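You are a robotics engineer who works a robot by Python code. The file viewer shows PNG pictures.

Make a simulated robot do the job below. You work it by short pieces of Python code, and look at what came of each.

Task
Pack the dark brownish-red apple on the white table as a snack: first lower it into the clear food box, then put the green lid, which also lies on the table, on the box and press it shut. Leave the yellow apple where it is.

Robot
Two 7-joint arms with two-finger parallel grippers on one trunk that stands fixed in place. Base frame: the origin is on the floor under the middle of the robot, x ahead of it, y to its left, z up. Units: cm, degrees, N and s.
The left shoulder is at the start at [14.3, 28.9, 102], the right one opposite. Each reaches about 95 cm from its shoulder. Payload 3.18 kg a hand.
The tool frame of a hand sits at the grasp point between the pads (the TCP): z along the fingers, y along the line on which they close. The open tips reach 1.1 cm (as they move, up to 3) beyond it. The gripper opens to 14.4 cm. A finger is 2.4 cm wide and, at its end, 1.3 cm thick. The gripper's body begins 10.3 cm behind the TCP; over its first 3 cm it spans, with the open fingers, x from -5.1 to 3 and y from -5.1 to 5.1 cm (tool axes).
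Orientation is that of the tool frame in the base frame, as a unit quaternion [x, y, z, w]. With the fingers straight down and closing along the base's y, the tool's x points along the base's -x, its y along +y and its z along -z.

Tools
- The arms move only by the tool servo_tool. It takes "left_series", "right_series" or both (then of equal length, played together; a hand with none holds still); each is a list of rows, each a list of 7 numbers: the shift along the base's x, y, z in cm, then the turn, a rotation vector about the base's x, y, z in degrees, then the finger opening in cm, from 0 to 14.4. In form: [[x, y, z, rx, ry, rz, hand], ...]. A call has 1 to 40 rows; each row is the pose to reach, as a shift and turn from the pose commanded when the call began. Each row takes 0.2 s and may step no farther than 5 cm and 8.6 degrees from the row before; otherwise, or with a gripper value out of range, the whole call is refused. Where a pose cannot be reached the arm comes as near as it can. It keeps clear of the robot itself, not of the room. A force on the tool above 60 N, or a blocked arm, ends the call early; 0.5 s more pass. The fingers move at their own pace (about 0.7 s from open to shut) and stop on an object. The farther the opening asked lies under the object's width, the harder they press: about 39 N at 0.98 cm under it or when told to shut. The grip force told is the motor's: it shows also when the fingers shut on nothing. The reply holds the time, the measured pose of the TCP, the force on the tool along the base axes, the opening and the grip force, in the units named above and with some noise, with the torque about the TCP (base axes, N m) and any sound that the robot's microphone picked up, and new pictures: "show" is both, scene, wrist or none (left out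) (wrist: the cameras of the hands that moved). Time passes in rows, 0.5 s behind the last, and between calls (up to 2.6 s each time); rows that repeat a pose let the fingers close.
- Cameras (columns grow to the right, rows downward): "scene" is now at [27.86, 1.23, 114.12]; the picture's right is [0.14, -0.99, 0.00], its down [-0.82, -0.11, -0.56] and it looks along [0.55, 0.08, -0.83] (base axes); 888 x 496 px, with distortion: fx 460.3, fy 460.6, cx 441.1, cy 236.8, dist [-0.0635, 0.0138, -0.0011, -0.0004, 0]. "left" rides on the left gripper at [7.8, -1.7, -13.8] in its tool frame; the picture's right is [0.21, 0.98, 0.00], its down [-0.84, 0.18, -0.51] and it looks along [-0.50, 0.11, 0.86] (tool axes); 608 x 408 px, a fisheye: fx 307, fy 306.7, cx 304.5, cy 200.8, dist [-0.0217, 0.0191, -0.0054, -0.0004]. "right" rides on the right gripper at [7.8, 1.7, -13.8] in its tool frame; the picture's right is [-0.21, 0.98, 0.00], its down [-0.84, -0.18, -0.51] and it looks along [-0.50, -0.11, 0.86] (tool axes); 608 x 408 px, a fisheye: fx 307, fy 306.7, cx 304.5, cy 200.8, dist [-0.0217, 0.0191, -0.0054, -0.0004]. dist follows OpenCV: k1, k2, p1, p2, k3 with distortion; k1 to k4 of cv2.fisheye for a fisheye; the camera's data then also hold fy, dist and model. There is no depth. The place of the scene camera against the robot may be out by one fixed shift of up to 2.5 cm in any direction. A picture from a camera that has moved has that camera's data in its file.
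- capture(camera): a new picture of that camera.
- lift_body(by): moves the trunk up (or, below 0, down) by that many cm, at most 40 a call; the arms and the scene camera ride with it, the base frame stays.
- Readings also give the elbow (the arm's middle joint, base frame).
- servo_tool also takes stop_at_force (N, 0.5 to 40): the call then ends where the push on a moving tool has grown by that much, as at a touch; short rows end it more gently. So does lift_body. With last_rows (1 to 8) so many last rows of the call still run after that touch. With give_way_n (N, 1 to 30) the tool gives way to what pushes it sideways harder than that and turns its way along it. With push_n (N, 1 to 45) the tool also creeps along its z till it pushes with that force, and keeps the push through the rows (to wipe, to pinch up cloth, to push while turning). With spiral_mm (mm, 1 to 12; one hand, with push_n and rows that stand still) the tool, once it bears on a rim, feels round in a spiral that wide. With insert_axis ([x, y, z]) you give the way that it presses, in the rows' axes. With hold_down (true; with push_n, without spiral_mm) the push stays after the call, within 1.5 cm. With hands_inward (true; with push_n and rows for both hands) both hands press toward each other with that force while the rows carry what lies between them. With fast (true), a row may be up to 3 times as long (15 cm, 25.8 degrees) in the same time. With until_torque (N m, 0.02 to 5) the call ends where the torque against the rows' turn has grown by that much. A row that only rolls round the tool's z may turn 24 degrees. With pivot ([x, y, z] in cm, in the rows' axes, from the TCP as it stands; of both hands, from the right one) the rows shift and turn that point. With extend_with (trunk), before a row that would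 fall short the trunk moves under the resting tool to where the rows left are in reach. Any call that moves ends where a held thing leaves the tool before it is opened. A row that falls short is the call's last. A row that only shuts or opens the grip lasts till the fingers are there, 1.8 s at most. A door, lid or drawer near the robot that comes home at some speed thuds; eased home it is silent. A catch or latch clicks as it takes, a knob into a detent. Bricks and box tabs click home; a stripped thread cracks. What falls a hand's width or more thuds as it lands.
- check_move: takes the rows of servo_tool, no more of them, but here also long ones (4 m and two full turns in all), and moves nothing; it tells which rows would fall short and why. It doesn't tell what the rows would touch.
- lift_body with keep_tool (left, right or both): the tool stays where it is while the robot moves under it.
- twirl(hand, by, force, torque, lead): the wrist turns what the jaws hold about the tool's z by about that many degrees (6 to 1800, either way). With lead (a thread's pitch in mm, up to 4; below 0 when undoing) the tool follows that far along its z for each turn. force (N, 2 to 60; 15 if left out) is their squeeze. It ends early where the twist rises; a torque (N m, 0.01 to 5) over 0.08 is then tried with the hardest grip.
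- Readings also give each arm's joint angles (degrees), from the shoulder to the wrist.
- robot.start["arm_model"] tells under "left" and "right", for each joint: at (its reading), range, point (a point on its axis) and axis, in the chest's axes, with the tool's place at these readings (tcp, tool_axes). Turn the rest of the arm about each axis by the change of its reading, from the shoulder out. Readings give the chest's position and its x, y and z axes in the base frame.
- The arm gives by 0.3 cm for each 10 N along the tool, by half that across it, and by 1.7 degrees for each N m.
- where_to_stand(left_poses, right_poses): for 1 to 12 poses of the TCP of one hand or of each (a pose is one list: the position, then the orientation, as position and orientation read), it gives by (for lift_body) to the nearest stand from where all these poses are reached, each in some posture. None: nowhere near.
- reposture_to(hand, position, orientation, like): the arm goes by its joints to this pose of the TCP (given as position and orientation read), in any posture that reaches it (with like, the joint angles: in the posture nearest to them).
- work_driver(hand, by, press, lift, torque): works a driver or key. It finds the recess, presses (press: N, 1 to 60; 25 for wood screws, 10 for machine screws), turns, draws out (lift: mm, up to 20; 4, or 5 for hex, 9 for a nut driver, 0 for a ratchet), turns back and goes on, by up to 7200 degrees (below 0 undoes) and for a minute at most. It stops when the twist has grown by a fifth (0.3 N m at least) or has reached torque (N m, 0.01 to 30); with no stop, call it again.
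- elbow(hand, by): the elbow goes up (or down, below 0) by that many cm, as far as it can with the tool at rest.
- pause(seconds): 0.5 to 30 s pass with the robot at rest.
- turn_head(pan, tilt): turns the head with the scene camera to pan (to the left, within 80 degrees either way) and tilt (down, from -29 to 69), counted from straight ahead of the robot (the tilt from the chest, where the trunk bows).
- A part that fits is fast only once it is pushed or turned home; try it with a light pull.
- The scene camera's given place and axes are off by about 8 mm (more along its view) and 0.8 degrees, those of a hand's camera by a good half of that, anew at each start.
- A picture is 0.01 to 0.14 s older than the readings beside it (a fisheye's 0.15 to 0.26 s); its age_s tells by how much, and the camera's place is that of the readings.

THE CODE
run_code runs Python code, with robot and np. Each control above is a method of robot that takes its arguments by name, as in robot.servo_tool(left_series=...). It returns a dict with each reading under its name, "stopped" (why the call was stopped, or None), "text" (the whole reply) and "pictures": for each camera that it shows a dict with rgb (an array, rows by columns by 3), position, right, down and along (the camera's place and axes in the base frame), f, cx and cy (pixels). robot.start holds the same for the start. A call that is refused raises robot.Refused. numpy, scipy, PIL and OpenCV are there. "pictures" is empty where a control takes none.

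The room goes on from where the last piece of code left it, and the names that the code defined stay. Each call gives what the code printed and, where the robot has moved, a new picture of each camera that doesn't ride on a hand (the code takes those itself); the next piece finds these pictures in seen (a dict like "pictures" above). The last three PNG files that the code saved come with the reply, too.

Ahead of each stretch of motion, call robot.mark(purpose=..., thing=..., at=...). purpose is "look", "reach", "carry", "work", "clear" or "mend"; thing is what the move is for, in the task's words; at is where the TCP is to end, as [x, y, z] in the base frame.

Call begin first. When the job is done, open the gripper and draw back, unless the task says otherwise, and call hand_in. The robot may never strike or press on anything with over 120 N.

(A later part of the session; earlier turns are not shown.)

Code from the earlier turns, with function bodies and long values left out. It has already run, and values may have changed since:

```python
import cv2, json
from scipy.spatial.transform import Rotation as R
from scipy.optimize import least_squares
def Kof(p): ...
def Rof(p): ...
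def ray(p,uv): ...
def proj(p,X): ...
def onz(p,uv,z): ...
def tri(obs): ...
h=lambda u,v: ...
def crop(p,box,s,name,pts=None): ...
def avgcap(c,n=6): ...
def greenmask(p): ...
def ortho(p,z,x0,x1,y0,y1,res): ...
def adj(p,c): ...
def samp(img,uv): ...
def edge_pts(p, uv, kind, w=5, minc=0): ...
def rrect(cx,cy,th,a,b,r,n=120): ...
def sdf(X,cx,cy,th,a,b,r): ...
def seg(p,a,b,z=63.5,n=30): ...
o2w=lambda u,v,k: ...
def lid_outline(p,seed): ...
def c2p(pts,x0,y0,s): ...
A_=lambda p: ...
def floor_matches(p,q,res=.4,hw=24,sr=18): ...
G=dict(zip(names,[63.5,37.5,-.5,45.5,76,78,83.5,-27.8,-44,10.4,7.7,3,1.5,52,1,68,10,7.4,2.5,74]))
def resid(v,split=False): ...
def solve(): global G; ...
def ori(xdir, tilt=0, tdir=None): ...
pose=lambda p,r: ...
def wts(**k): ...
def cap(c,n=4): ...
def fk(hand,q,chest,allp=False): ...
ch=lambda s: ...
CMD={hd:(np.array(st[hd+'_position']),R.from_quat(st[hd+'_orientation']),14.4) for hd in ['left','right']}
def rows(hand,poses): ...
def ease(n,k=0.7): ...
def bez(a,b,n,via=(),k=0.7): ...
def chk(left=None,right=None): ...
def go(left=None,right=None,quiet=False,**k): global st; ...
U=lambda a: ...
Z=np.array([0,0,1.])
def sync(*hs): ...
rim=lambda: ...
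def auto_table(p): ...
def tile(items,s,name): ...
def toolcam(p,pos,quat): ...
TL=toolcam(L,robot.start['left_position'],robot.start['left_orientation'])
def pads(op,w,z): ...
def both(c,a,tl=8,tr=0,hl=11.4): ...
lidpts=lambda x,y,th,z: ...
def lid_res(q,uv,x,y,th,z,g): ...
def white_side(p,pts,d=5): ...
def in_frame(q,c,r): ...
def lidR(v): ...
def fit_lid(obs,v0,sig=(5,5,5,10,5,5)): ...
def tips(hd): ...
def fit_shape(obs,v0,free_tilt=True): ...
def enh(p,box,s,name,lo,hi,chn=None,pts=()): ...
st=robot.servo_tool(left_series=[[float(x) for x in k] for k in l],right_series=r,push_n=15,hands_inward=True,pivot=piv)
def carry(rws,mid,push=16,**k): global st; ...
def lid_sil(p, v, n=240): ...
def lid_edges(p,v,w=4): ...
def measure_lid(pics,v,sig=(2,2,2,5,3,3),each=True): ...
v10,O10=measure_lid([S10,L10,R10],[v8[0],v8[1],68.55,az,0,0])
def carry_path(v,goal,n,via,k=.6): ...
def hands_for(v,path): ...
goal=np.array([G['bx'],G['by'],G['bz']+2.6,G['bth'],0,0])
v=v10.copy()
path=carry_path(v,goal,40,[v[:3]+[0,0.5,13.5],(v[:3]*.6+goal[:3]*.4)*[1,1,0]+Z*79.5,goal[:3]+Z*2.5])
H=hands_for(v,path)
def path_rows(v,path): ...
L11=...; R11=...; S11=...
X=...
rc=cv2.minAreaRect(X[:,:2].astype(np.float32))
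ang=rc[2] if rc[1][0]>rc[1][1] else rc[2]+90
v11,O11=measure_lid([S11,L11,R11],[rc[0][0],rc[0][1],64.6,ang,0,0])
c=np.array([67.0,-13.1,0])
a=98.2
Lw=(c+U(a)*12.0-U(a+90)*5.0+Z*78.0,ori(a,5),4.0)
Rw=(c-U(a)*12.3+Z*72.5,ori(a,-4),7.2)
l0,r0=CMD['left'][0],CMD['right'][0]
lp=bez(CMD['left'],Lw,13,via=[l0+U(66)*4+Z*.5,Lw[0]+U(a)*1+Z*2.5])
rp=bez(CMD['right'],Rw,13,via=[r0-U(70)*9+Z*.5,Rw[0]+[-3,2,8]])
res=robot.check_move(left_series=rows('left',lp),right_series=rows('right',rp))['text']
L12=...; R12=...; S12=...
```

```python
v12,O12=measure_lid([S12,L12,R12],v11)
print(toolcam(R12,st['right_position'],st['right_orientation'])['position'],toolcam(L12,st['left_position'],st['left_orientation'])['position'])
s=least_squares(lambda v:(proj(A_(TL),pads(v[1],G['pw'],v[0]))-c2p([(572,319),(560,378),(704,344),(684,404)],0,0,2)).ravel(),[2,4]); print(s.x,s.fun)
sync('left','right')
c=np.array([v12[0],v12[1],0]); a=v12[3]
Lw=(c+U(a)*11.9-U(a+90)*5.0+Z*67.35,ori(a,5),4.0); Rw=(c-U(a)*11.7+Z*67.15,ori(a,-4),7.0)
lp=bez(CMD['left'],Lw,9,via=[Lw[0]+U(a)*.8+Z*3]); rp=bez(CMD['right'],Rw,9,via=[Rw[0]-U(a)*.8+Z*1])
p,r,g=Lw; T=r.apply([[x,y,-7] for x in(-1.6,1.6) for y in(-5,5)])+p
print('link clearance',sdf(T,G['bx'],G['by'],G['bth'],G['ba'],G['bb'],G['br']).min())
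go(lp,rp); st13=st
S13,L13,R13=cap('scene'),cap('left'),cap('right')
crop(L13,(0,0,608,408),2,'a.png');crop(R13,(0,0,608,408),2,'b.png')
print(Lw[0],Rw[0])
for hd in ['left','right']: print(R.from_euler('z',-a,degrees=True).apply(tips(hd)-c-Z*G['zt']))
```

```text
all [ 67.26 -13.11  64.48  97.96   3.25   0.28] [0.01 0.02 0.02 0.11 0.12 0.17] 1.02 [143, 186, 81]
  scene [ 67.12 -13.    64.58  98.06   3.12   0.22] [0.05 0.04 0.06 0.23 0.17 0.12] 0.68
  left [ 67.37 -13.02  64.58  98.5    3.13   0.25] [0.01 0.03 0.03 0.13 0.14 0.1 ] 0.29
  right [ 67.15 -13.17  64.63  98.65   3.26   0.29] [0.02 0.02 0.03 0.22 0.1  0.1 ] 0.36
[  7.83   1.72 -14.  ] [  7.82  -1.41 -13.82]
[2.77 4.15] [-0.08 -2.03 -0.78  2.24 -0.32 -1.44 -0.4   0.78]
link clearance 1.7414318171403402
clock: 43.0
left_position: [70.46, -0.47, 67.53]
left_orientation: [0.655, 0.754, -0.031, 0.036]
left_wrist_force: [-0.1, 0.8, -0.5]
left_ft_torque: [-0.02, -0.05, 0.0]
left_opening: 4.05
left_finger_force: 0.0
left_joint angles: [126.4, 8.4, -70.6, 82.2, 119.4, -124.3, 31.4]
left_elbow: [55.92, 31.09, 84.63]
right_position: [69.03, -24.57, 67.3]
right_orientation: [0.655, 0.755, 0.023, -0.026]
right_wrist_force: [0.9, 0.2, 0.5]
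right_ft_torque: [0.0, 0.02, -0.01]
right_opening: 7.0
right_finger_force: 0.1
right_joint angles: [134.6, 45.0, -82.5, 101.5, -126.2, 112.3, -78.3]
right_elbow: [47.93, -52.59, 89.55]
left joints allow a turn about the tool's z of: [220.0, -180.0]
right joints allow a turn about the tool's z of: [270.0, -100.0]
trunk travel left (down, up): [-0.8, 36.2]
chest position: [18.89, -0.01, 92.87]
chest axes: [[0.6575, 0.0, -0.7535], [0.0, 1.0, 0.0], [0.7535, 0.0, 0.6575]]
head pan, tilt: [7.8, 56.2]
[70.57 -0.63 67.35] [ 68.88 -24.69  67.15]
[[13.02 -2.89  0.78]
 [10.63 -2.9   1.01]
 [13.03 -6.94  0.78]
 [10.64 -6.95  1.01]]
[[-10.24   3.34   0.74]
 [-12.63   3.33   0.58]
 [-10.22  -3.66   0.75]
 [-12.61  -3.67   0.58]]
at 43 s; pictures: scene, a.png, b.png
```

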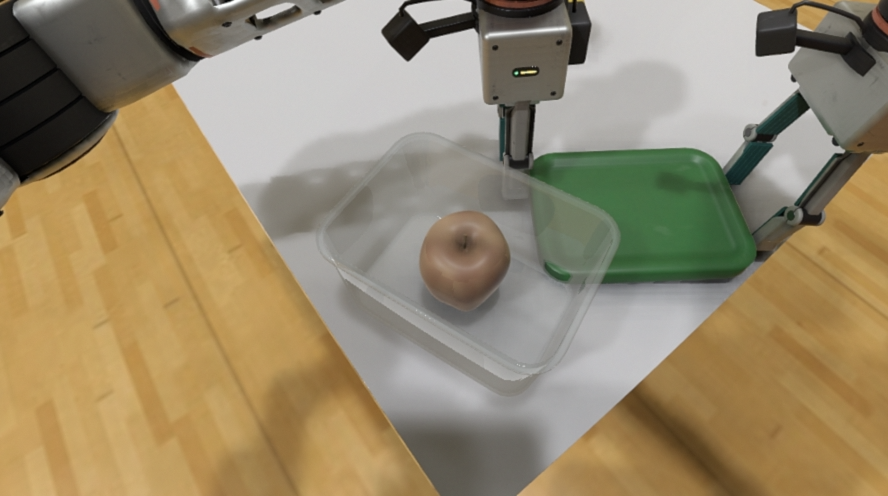

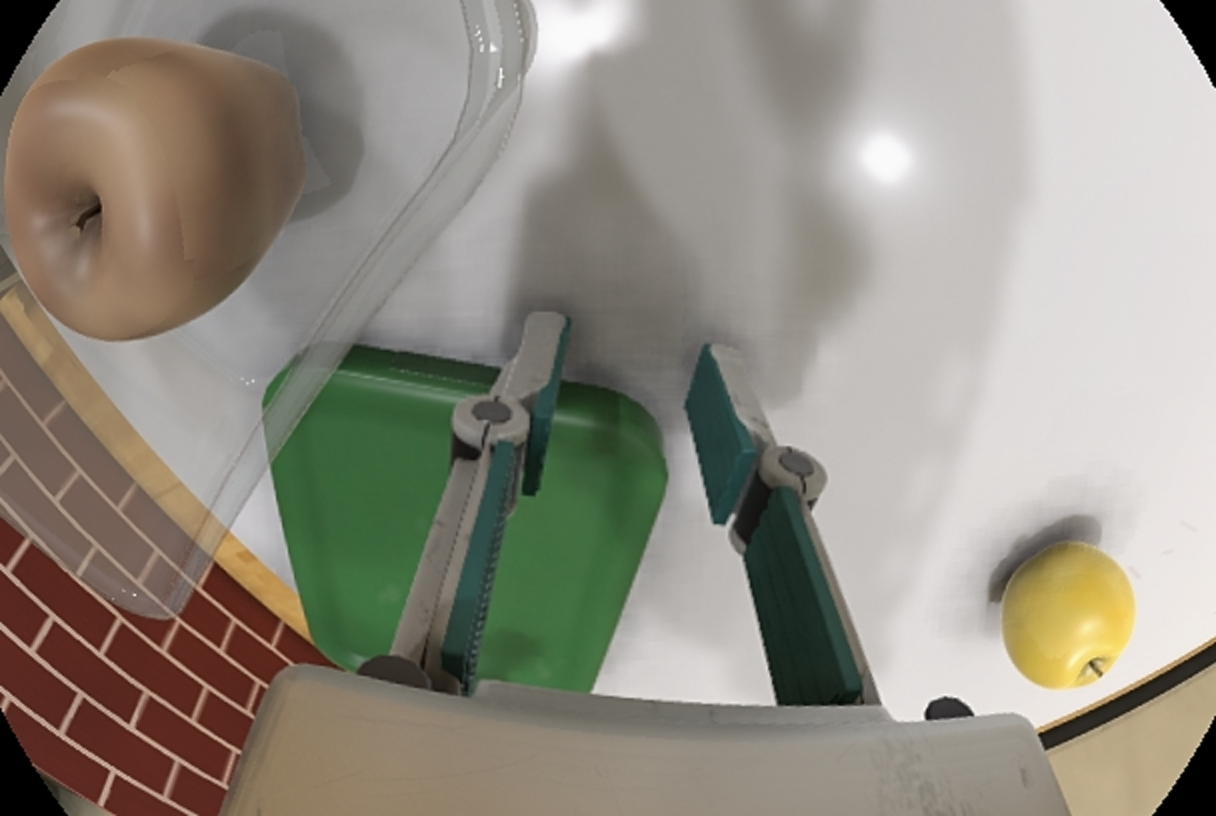

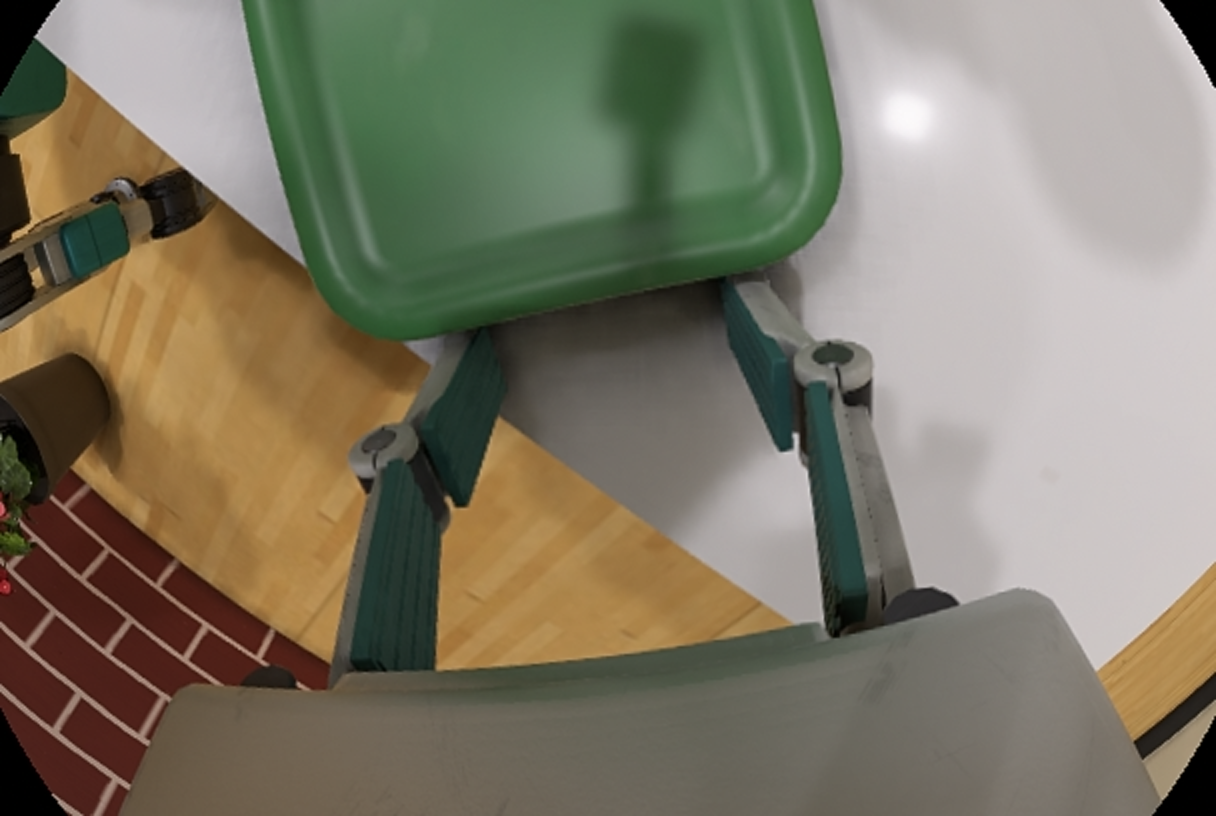

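```python
def rel(dl,dr,n,gl,gr,rl=(0,0,0),rr=(0,0,0),hold=0,k=.5,**kw):
    global st
    ts=list(ease(n,k))+[1]*hold; a={}
    if dl is not None: a['left_series']=[[float(x) for x in np.r_[np.array(dl)*t,np.array(rl)*t,gl]] for t in ts]
    if dr is not None: a['right_series']=[[float(x) for x in np.r_[np.array(dr)*t,np.array(rr)*t,gr]] for t in ts]
    st=robot.servo_tool(**a,**kw); return st
def report(a,c=None):
    ri=R.from_euler('z',-a,degrees=True)
    for hd in ['left','right']:
        f=st.get(hd+'_mean force',st[hd+'_wrist_force'])
        print(hd,st[hd+'_position'],'F(lid axes)',ri.apply(f),'T',ri.apply(st[hd+'_ft_torque']),'ori',(ri*R.from_quat(st[hd+'_orientation'])*ori(0).inv()).as_euler('ZYX',degrees=True),'open',st[hd+'_opening'])
    print('dist',ri.apply(np.array(st['left_position'])-st['right_position']),'stopped',st['stopped'],'|',st['text'].split('head pan')[-1])
rel(-U(a)*.95+U(a+90)*.7-Z*.15,U(a)*.55,4,4.0,7.0,hold=1); report(a)
for hd in ['left','right']: print(R.from_euler('z',-a,degrees=True).apply(tips(hd)-c-Z*G['zt']))
```

```text
left [70.12, -1.05, 67.37] F(lid axes) [12.15  0.22  4.6 ] T [ 0.1  -0.25 -0.2 ] ori [-0.51  4.73 -0.34] open 4.05
right [69.04, -24.18, 67.36] F(lid axes) [-9.44  1.83  3.3 ] T [0.01 0.18 0.11] ori [-0.01 -3.73 -0.1 ] open 7.06
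dist [22.76 -4.27  0.01] stopped None | , tilt: [7.8, 56.2]
[[12.55 -2.5   0.62]
 [10.16 -2.48  0.82]
 [12.51 -6.55  0.65]
 [10.12 -6.53  0.84]]
[[ -9.85   3.3    0.79]
 [-12.25   3.3    0.64]
 [ -9.85  -3.76   0.8 ]
 [-12.25  -3.76   0.65]]
at 44 s; pictures: scene
```

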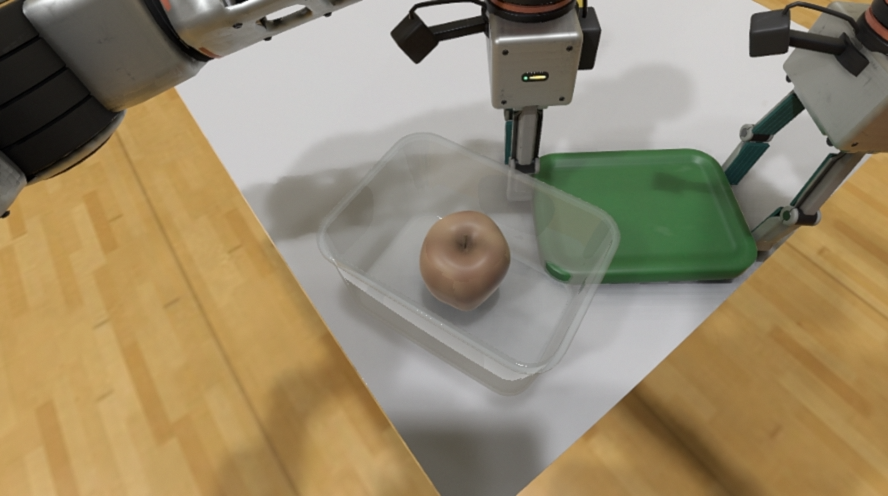

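```python
v=np.array([c[0],c[1],64.6,98.2,0,0]); gs=np.array([G['bx'],G['by'],64.75])+U(G['bth']-90)*17.3
goal_s=np.r_[gs,G['bth'],0,0]
path=carry_path(v,goal_s,22,[v[:3]+[4,1.5,.2]],k=.5)
print([round(sdf(rr.apply(np.c_[rrect(0,0,0,G['la'],G['lb'],G['lr']),np.zeros(120)])+cc,G['bx'],G['by'],G['bth'],G['ba'],G['bb'],G['br']).min(),1) for cc,rr,_ in path])
sync('left','right'); H=hands_for(v,path)
res=robot.check_move(left_series=rows('left',H['left']),right_series=rows('right',H['right']))['text']; print(res)
def carry_pos(rws,mid,gl,gr,**k):
    global st
    st=robot.servo_tool(left_series=[[float(x) for x in list(r)+[gl]] for r in rws],right_series=[[float(x) for x in list(r)+[gr]] for r in rws],pivot=[float(x) for x in np.array(mid)-st['right_position']],**k)
if 'every row' in res:
    robot.mark(purpose='mend',thing='green lid',at=[float(x) for x in H['right'][-1][0]])
    carry_pos(path_rows(v,path),v[:3],4.0,7.0); st14=st
    a=G['bth']; report(a); print(H['left'][-1][0],H['right'][-1][0])
    S14,L14,R14=cap('scene'),cap('left'),cap('right')
    crop(L14,(0,0,608,408),2,'a.png');crop(R14,(0,0,608,408),2,'b.png')
    v14,O14=measure_lid([S14,L14,R14],np.r_[gs,G['bth'],2.9,0])
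```

```text
[np.float64(-1.0), np.float64(-0.8), np.float64(-0.5), np.float64(-0.2), np.float64(0.1), np.float64(0.4), np.float64(0.7), np.float64(1.0), np.float64(1.3), np.float64(1.5), np.float64(1.8), np.float64(2.0), np.float64(2.1), np.float64(2.3), np.float64(2.4), np.float64(2.5), np.float64(2.5), np.float64(2.6), np.float64(2.6), np.float64(2.6), np.float64(2.6), np.float64(2.6)]
every row is in reach
left [80.76, 4.07, 67.51] F(lid axes) [ 6.55 -0.87  0.  ] T [-0.06 -0.18 -0.16] ori [-0.42  4.52  0.17] open 4.05
right [67.02, -14.66, 67.31] F(lid axes) [-7.67  0.69  0.2 ] T [0.05 0.15 0.04] ori [-0.33 -3.75 -0.09] open 7.06
dist [22.73 -4.77  0.2 ] stopped None | , tilt: [7.8, 56.2]
[81.    4.27 67.52] [ 67.62 -14.64  67.51]
all [71.67 -4.41 64.68 64.93  3.22  1.6 ] [0.02 0.02 0.01 0.09 0.11 0.23] 1.12 [97, 147, 73]
  scene [71.62 -4.25 64.75 65.32  3.2   1.59] [0.1  0.03 0.08 0.23 0.1  0.1 ] 0.39
  left [71.77 -4.33 64.63 65.48  2.8   1.53] [0.02 0.02 0.02 0.13 0.2  0.13] 0.72
  right [71.52 -4.47 64.61 65.32  3.16  1.58] [0.03 0.01 0.03 0.2  0.12 0.1 ] 0.3
at 49 s; pictures: scene, a.png, b.png
```

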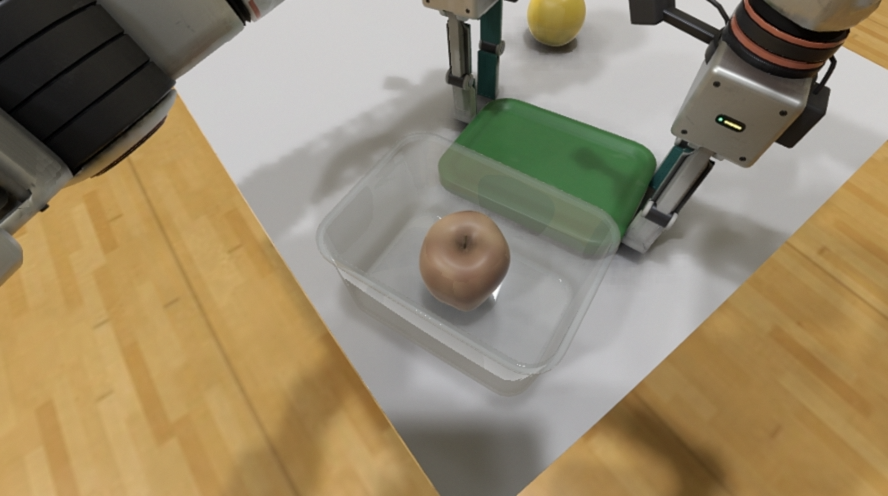

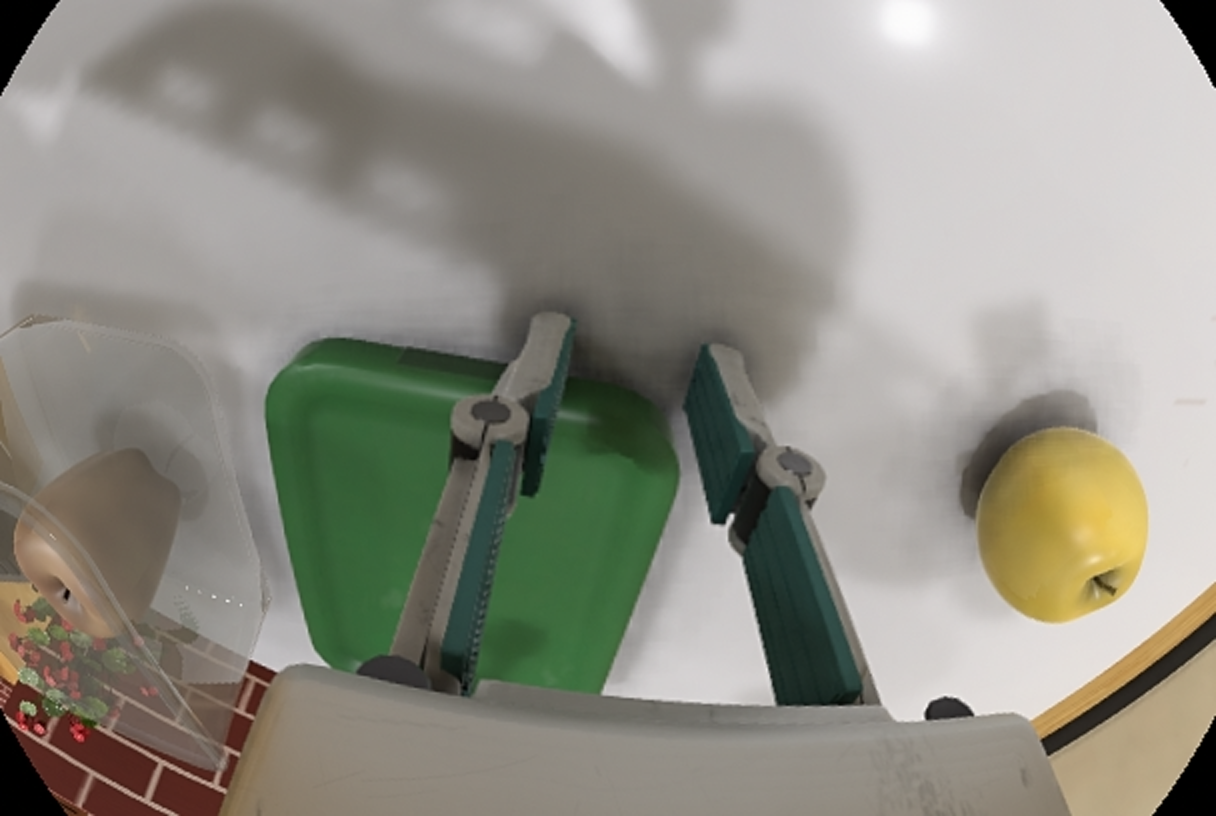

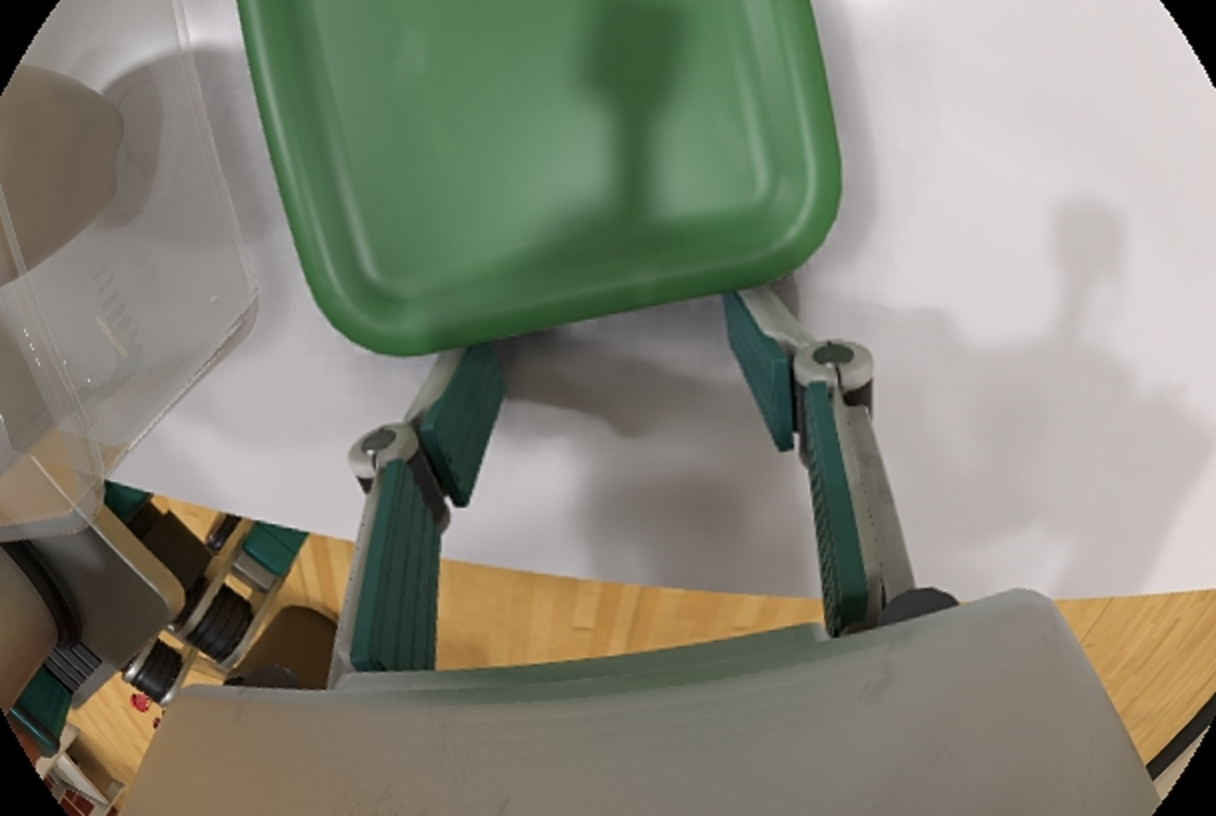

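```python
a=65.4; c=np.array([71.65,-4.35,0]); ri=R.from_euler('z',-a,degrees=True)
pl_=ri.apply(np.array(st['left_position'])-c); pr_=ri.apply(np.array(st['right_position'])-c); print(pl_,pr_)
ex,ey=U(a),U(a+90)
end=ex*.65+ey*(-pl_[1])+Z*(67.1-pl_[2])
I=R.identity(); rot=R.from_rotvec(ey*np.radians(2))
lp=bez((np.zeros(3),I,4.),(end,rot,7.2),10,via=[ex*2.0,end+ex*1.0+Z*.3],k=.5)
lp=[(p,r,4.0 if i<2 else min(7.2,4+(i-1)*.8)) for i,(p,r,g) in enumerate(lp)]
rp=bez((np.zeros(3),I,7.),(-ex*.45+Z*-.1,I,7.),3)
rp+=bez(rp[-1],(rp[-1][0]+ey*(-pr_[1]),I,7.),7)
raw=lambda ps:[[float(x) for x in np.r_[p,np.degrees(r.as_rotvec()),g]] for p,r,g in ps]
robot.mark(purpose='mend',thing='green lid',at=[float(x) for x in np.array(st['left_position'])+end])
st=robot.servo_tool(left_series=raw(lp),right_series=raw(rp)); report(a); st15=st
S15,L15,R15=cap('scene'),cap('left'),cap('right')
crop(L15,(0,0,608,408),2,'a.png');crop(R15,(0,0,608,408),2,'b.png')
v15,O15=measure_lid([S15,L15,R15],v14)
for hd in ['left','right']: print(ri.apply(tips(hd)-v15[:3]*[1,1,0]-Z*G['zt']))
```

```text
[11.45 -4.78 67.51] [-11.3   -0.08  67.31]
left [76.6, 6.52, 66.96] F(lid axes) [-0.33  0.73  0.9 ] T [0.   0.   0.01] ori [-0.29  6.93 -0.2 ] open 7.23
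right [67.24, -14.69, 67.12] F(lid axes) [-0.34  0.5  -0.3 ] T [0.01 0.   0.01] ori [-0.24 -4.11 -0.17] open 7.02
dist [23.18  0.32 -0.16] stopped None | , tilt: [7.8, 56.2]
all [71.62 -4.32 64.69 66.42  2.4   2.85] [0.03 0.02 0.02 0.15 0.16 0.38] 1.09 [104, 52, 90]
  scene [71.57 -4.08 64.76 67.36  2.36  2.83] [0.08 0.03 0.07 0.23 0.1  0.1 ] 0.33
  left [71.79 -4.11 64.69 66.77  2.4   2.85] [0.03 0.07 0.05 0.22 0.1  0.1 ] 0.09
  right [71.57 -4.39 64.6  66.08  2.37  2.84] [0.02 0.01 0.02 0.2  0.1  0.1 ] 0.29
[[12.83  3.59  0.18]
 [10.45  3.6   0.47]
 [12.8  -3.64  0.2 ]
 [10.41 -3.63  0.49]]
[[ -9.86   3.17   0.56]
 [-12.26   3.18   0.38]
 [ -9.89  -3.85   0.58]
 [-12.29  -3.84   0.41]]
at 51 s; pictures: scene, a.png, b.png
```

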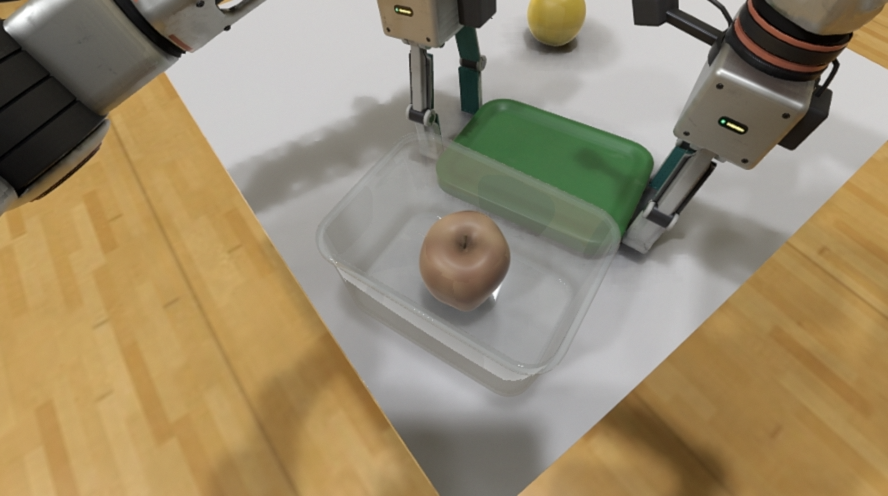

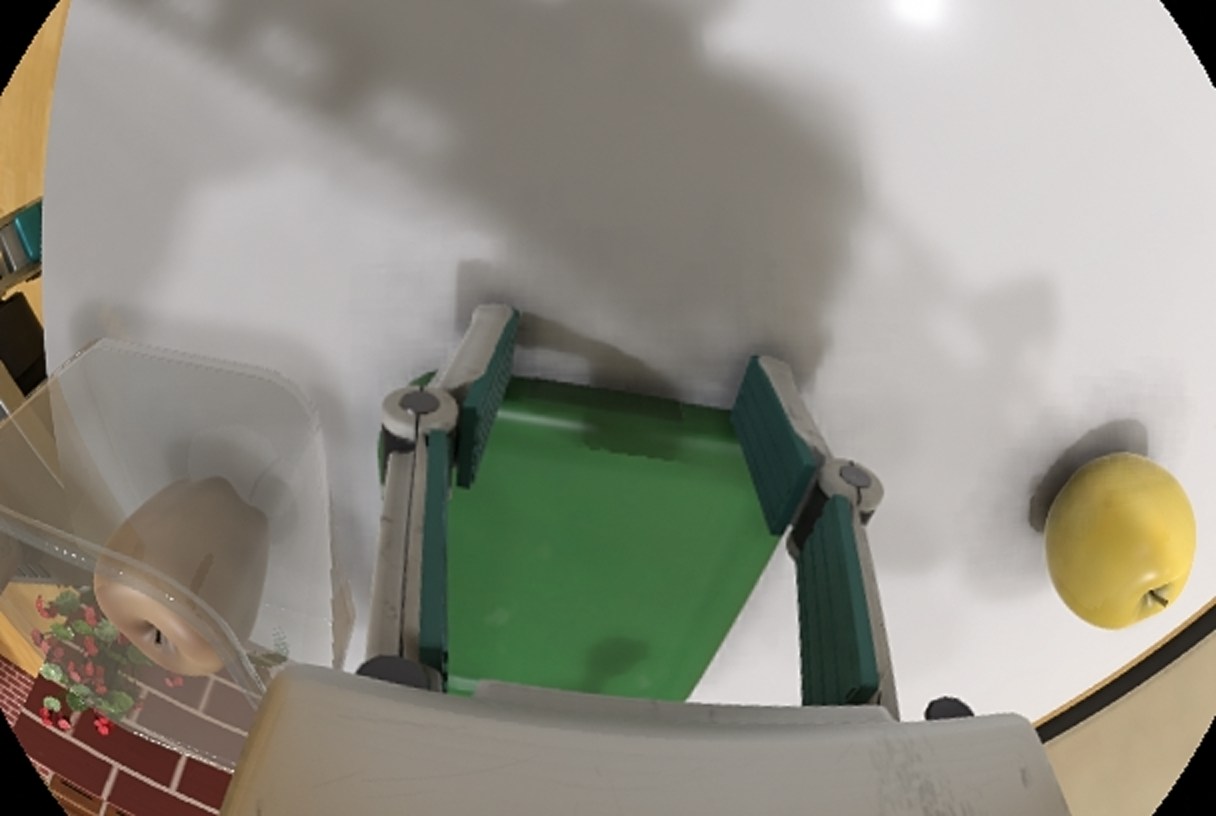

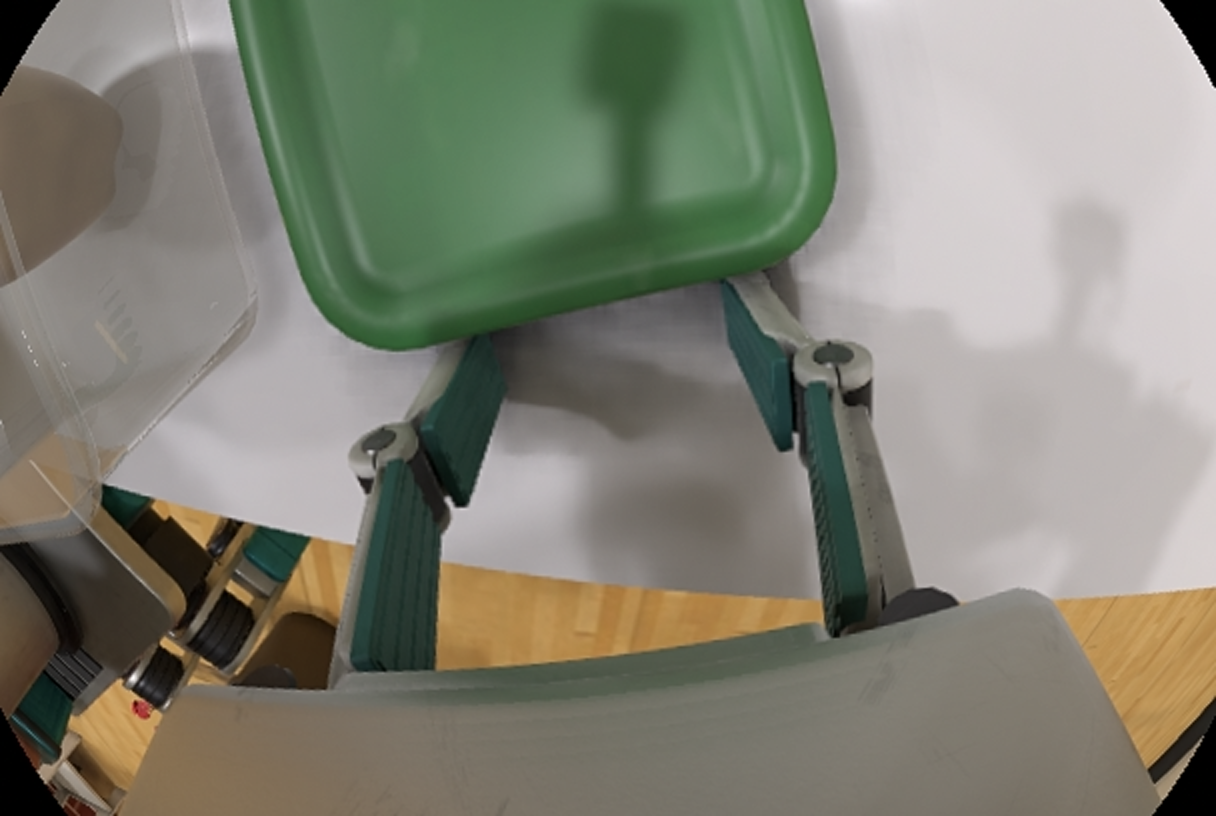

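```python
robot.mark(purpose='reach',thing='green lid',at=[float(x) for x in st['right_position']])
rel(-ex*1.1+Z*.1,ex*.75+ey*.15+Z*.1,5,7.2,7.0,hold=2); report(a); st16=st
S16,L16,R16=cap('scene'),cap('left'),cap('right')
crop(L16,(0,0,608,408),2,'a.png');crop(R16,(0,0,608,408),2,'b.png')
v16,O16=measure_lid([S16,L16,R16],v15)
for hd in ['left','right']: print(lidR(v16).inv().apply(tips(hd)-v16[:3]))
```

```text
left [76.44, 6.16, 67.15] F(lid axes) [15.4  -0.89 -0.72] T [-0.01 -0.43  0.08] ori [ 0.06  5.85 -0.19] open 7.23
right [67.07, -14.54, 67.44] F(lid axes) [-15.02   0.34   2.45] T [-0.03  0.38  0.17] ori [-0.14 -3.22 -0.29] open 7.03
dist [22.72  0.1  -0.29] stopped None | , tilt: [7.8, 56.2]
all [71.6  -4.21 64.78 65.47  2.56  3.72] [0.03 0.01 0.02 0.13 0.13 0.38] 0.89 [111, 61, 71]
  scene [71.41 -4.16 64.9  65.97  2.42  3.67] [0.09 0.03 0.08 0.27 0.17 0.12] 0.51
  left [71.62 -4.2  64.91 65.58  2.57  3.66] [0.04 0.08 0.05 0.23 0.1  0.12] 0.84
  right [71.52 -4.23 64.64 64.88  2.5   3.71] [0.04 0.02 0.05 0.21 0.12 0.1 ] 0.48
[[12.38  3.52  0.05]
 [ 9.98  3.53  0.19]
 [12.38 -3.69  0.54]
 [ 9.98 -3.68  0.68]]
[[ -9.93   3.31  -0.47]
 [-12.31   3.3   -0.71]
 [ -9.96  -3.7    0.02]
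 [-12.34  -3.71  -0.22]]
at 53 s; pictures: scene, a.png, b.png
```

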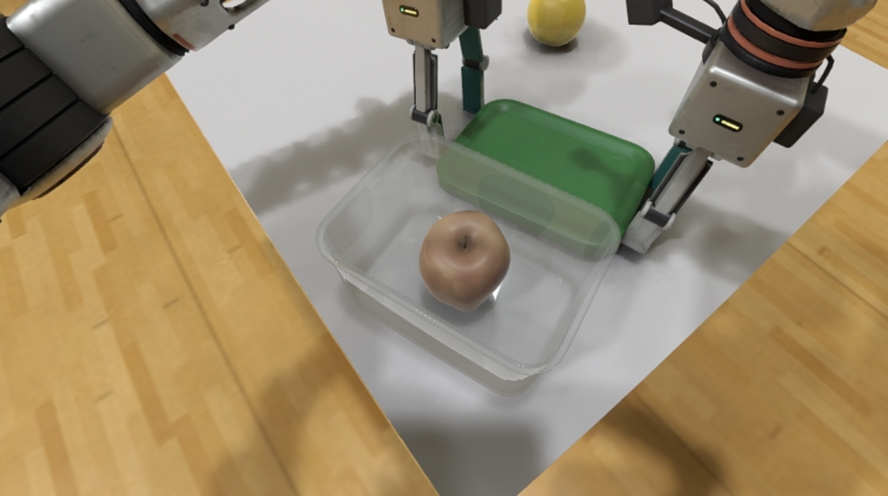

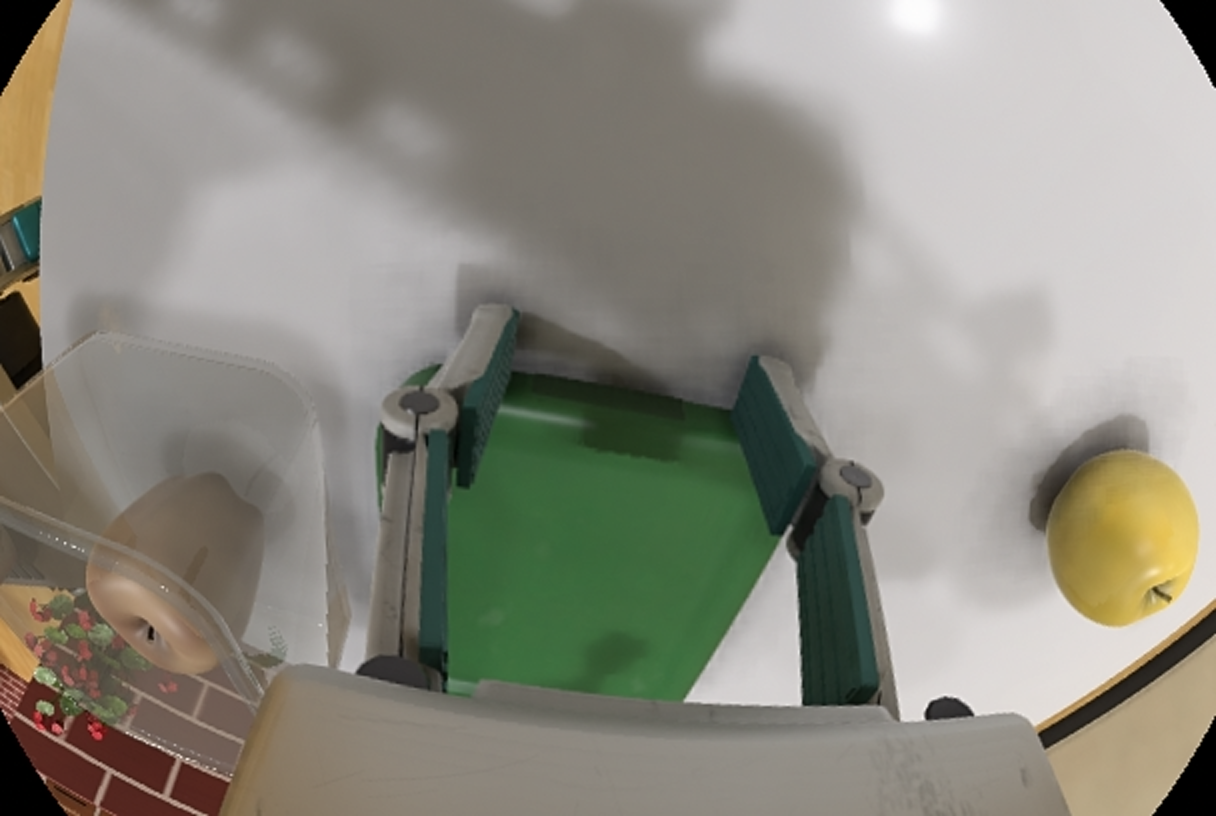

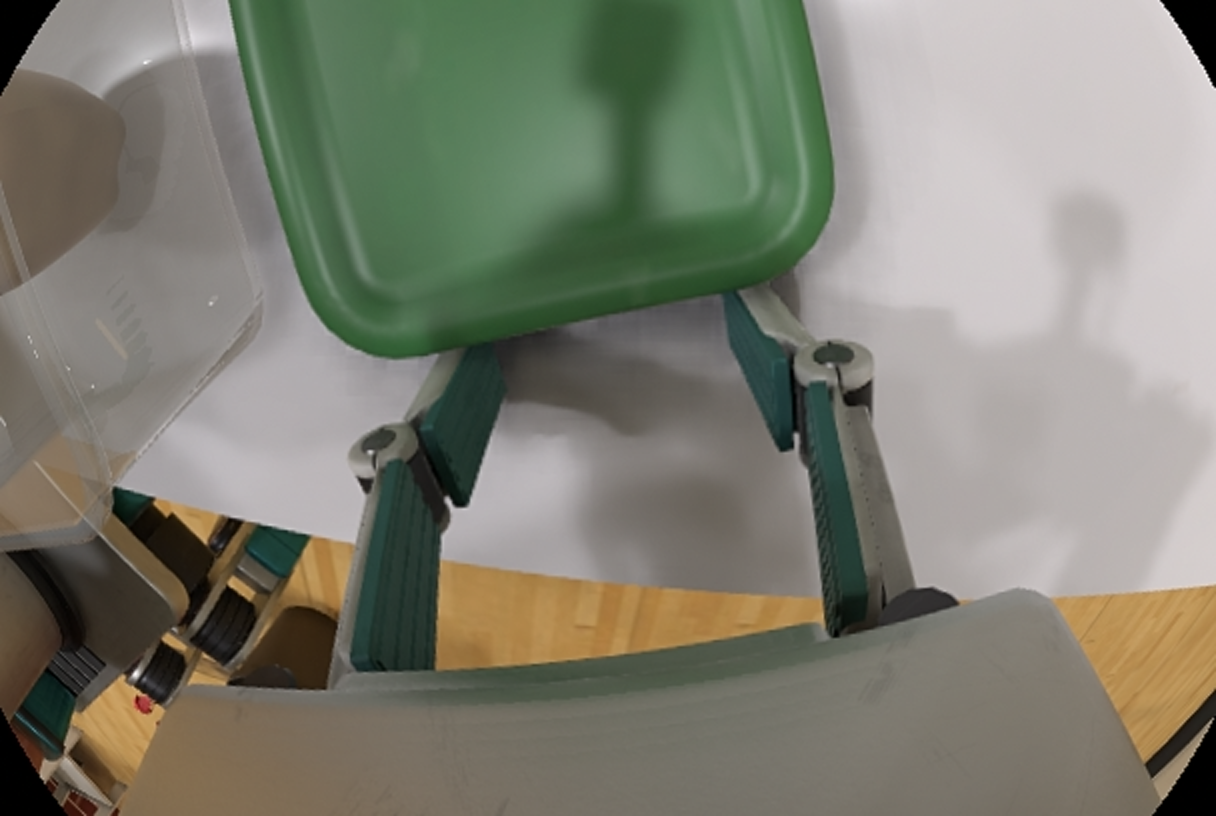

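```python
rel(-ex*.45,ex*.45+Z*.05,3,7.2,7.0); report(a)
f=ri.apply(st['left_wrist_force'])[0]
if 19<f<35 and not st['stopped']:
    v=v16.copy(); v[5]=3.3
    g1=np.r_[v[:2]-ey[:2]*.2,77.6,65.6,0,0]
    path=carry_path(v,g1,20,[v[:3]-ey*1.0+Z*7],k=.5)
    sync('left','right'); H=hands_for(v,path); chk(H['left'],H['right'])
    robot.mark(purpose='carry',thing='green lid',at=[51.7,-7.5,76.0])
    carry_pos(path_rows(v,path),v[:3],7.2,7.0); report(a); st17=st
    S17,L17,R17=cap('scene'),cap('left'),cap('right')
    crop(L17,(0,0,608,408),2,'a.png');crop(R17,(0,0,608,408),2,'b.png')
    v17,O17=measure_lid([S17,L17,R17],g1)
    for hd in ['left','right']: print(lidR(v17).inv().apply(tips(hd)-v17[:3]))
    crop(S17,(380,0,780,230),3,'c.png',O17[0][1])
```

```text
left [76.48, 6.28, 67.15] F(lid axes) [25.81 -0.39 -0.4 ] T [ 0.13 -0.7  -0.13] ori [-0.09  4.96 -0.09] open 7.23
right [67.2, -14.44, 67.39] F(lid axes) [-25.97   0.76   1.4 ] T [-0.12  0.62  0.21] ori [-0.31 -2.42 -0.05] open 7.03
dist [22.7   0.19 -0.24] stopped None | , tilt: [7.8, 56.2]
every row is in reach
left [76.47, 6.09, 80.28] F(lid axes) [31.06  0.14  0.4 ] T [ 0.11 -0.77 -0.16] ori [ 0.04  2.26 -3.31] open 7.23
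right [67.23, -14.58, 79.69] F(lid axes) [-30.06  -1.12  -0.8 ] T [-0.15  0.74  0.18] ori [ 0.2  -4.76 -3.2 ] open 7.0
dist [22.64  0.2   0.59] stopped None | , tilt: [7.8, 56.2]
all [71.63 -4.19 77.48 64.43 -0.04 -2.38] [0.01 0.01 0.01 0.15 0.14 0.1 ] 1.52 [131, 65, 98]
  scene [71.59 -3.99 77.43 65.65  0.3  -2.4 ] [0.04 0.02 0.03 0.28 0.17 0.08] 0.52
  left [71.86 -4.12 77.57 65.92 -0.05 -2.41] [0.03 0.04 0.05 0.23 0.1  0.11] 0.87
  right [71.52 -4.25 77.43 65.19 -0.02 -2.37] [0.02 0.01 0.02 0.16 0.1  0.1 ] 0.24
[[12.39  3.54  0.17]
 [10.    3.5   0.26]
 [12.54 -3.68  0.28]
 [10.14 -3.73  0.38]]
[[ -9.92   2.88  -0.27]
 [-12.31   2.84  -0.47]
 [ -9.81  -4.12  -0.17]
 [-12.2   -4.16  -0.37]]
at 59 s; pictures: scene, a.png, b.png, c.png
```

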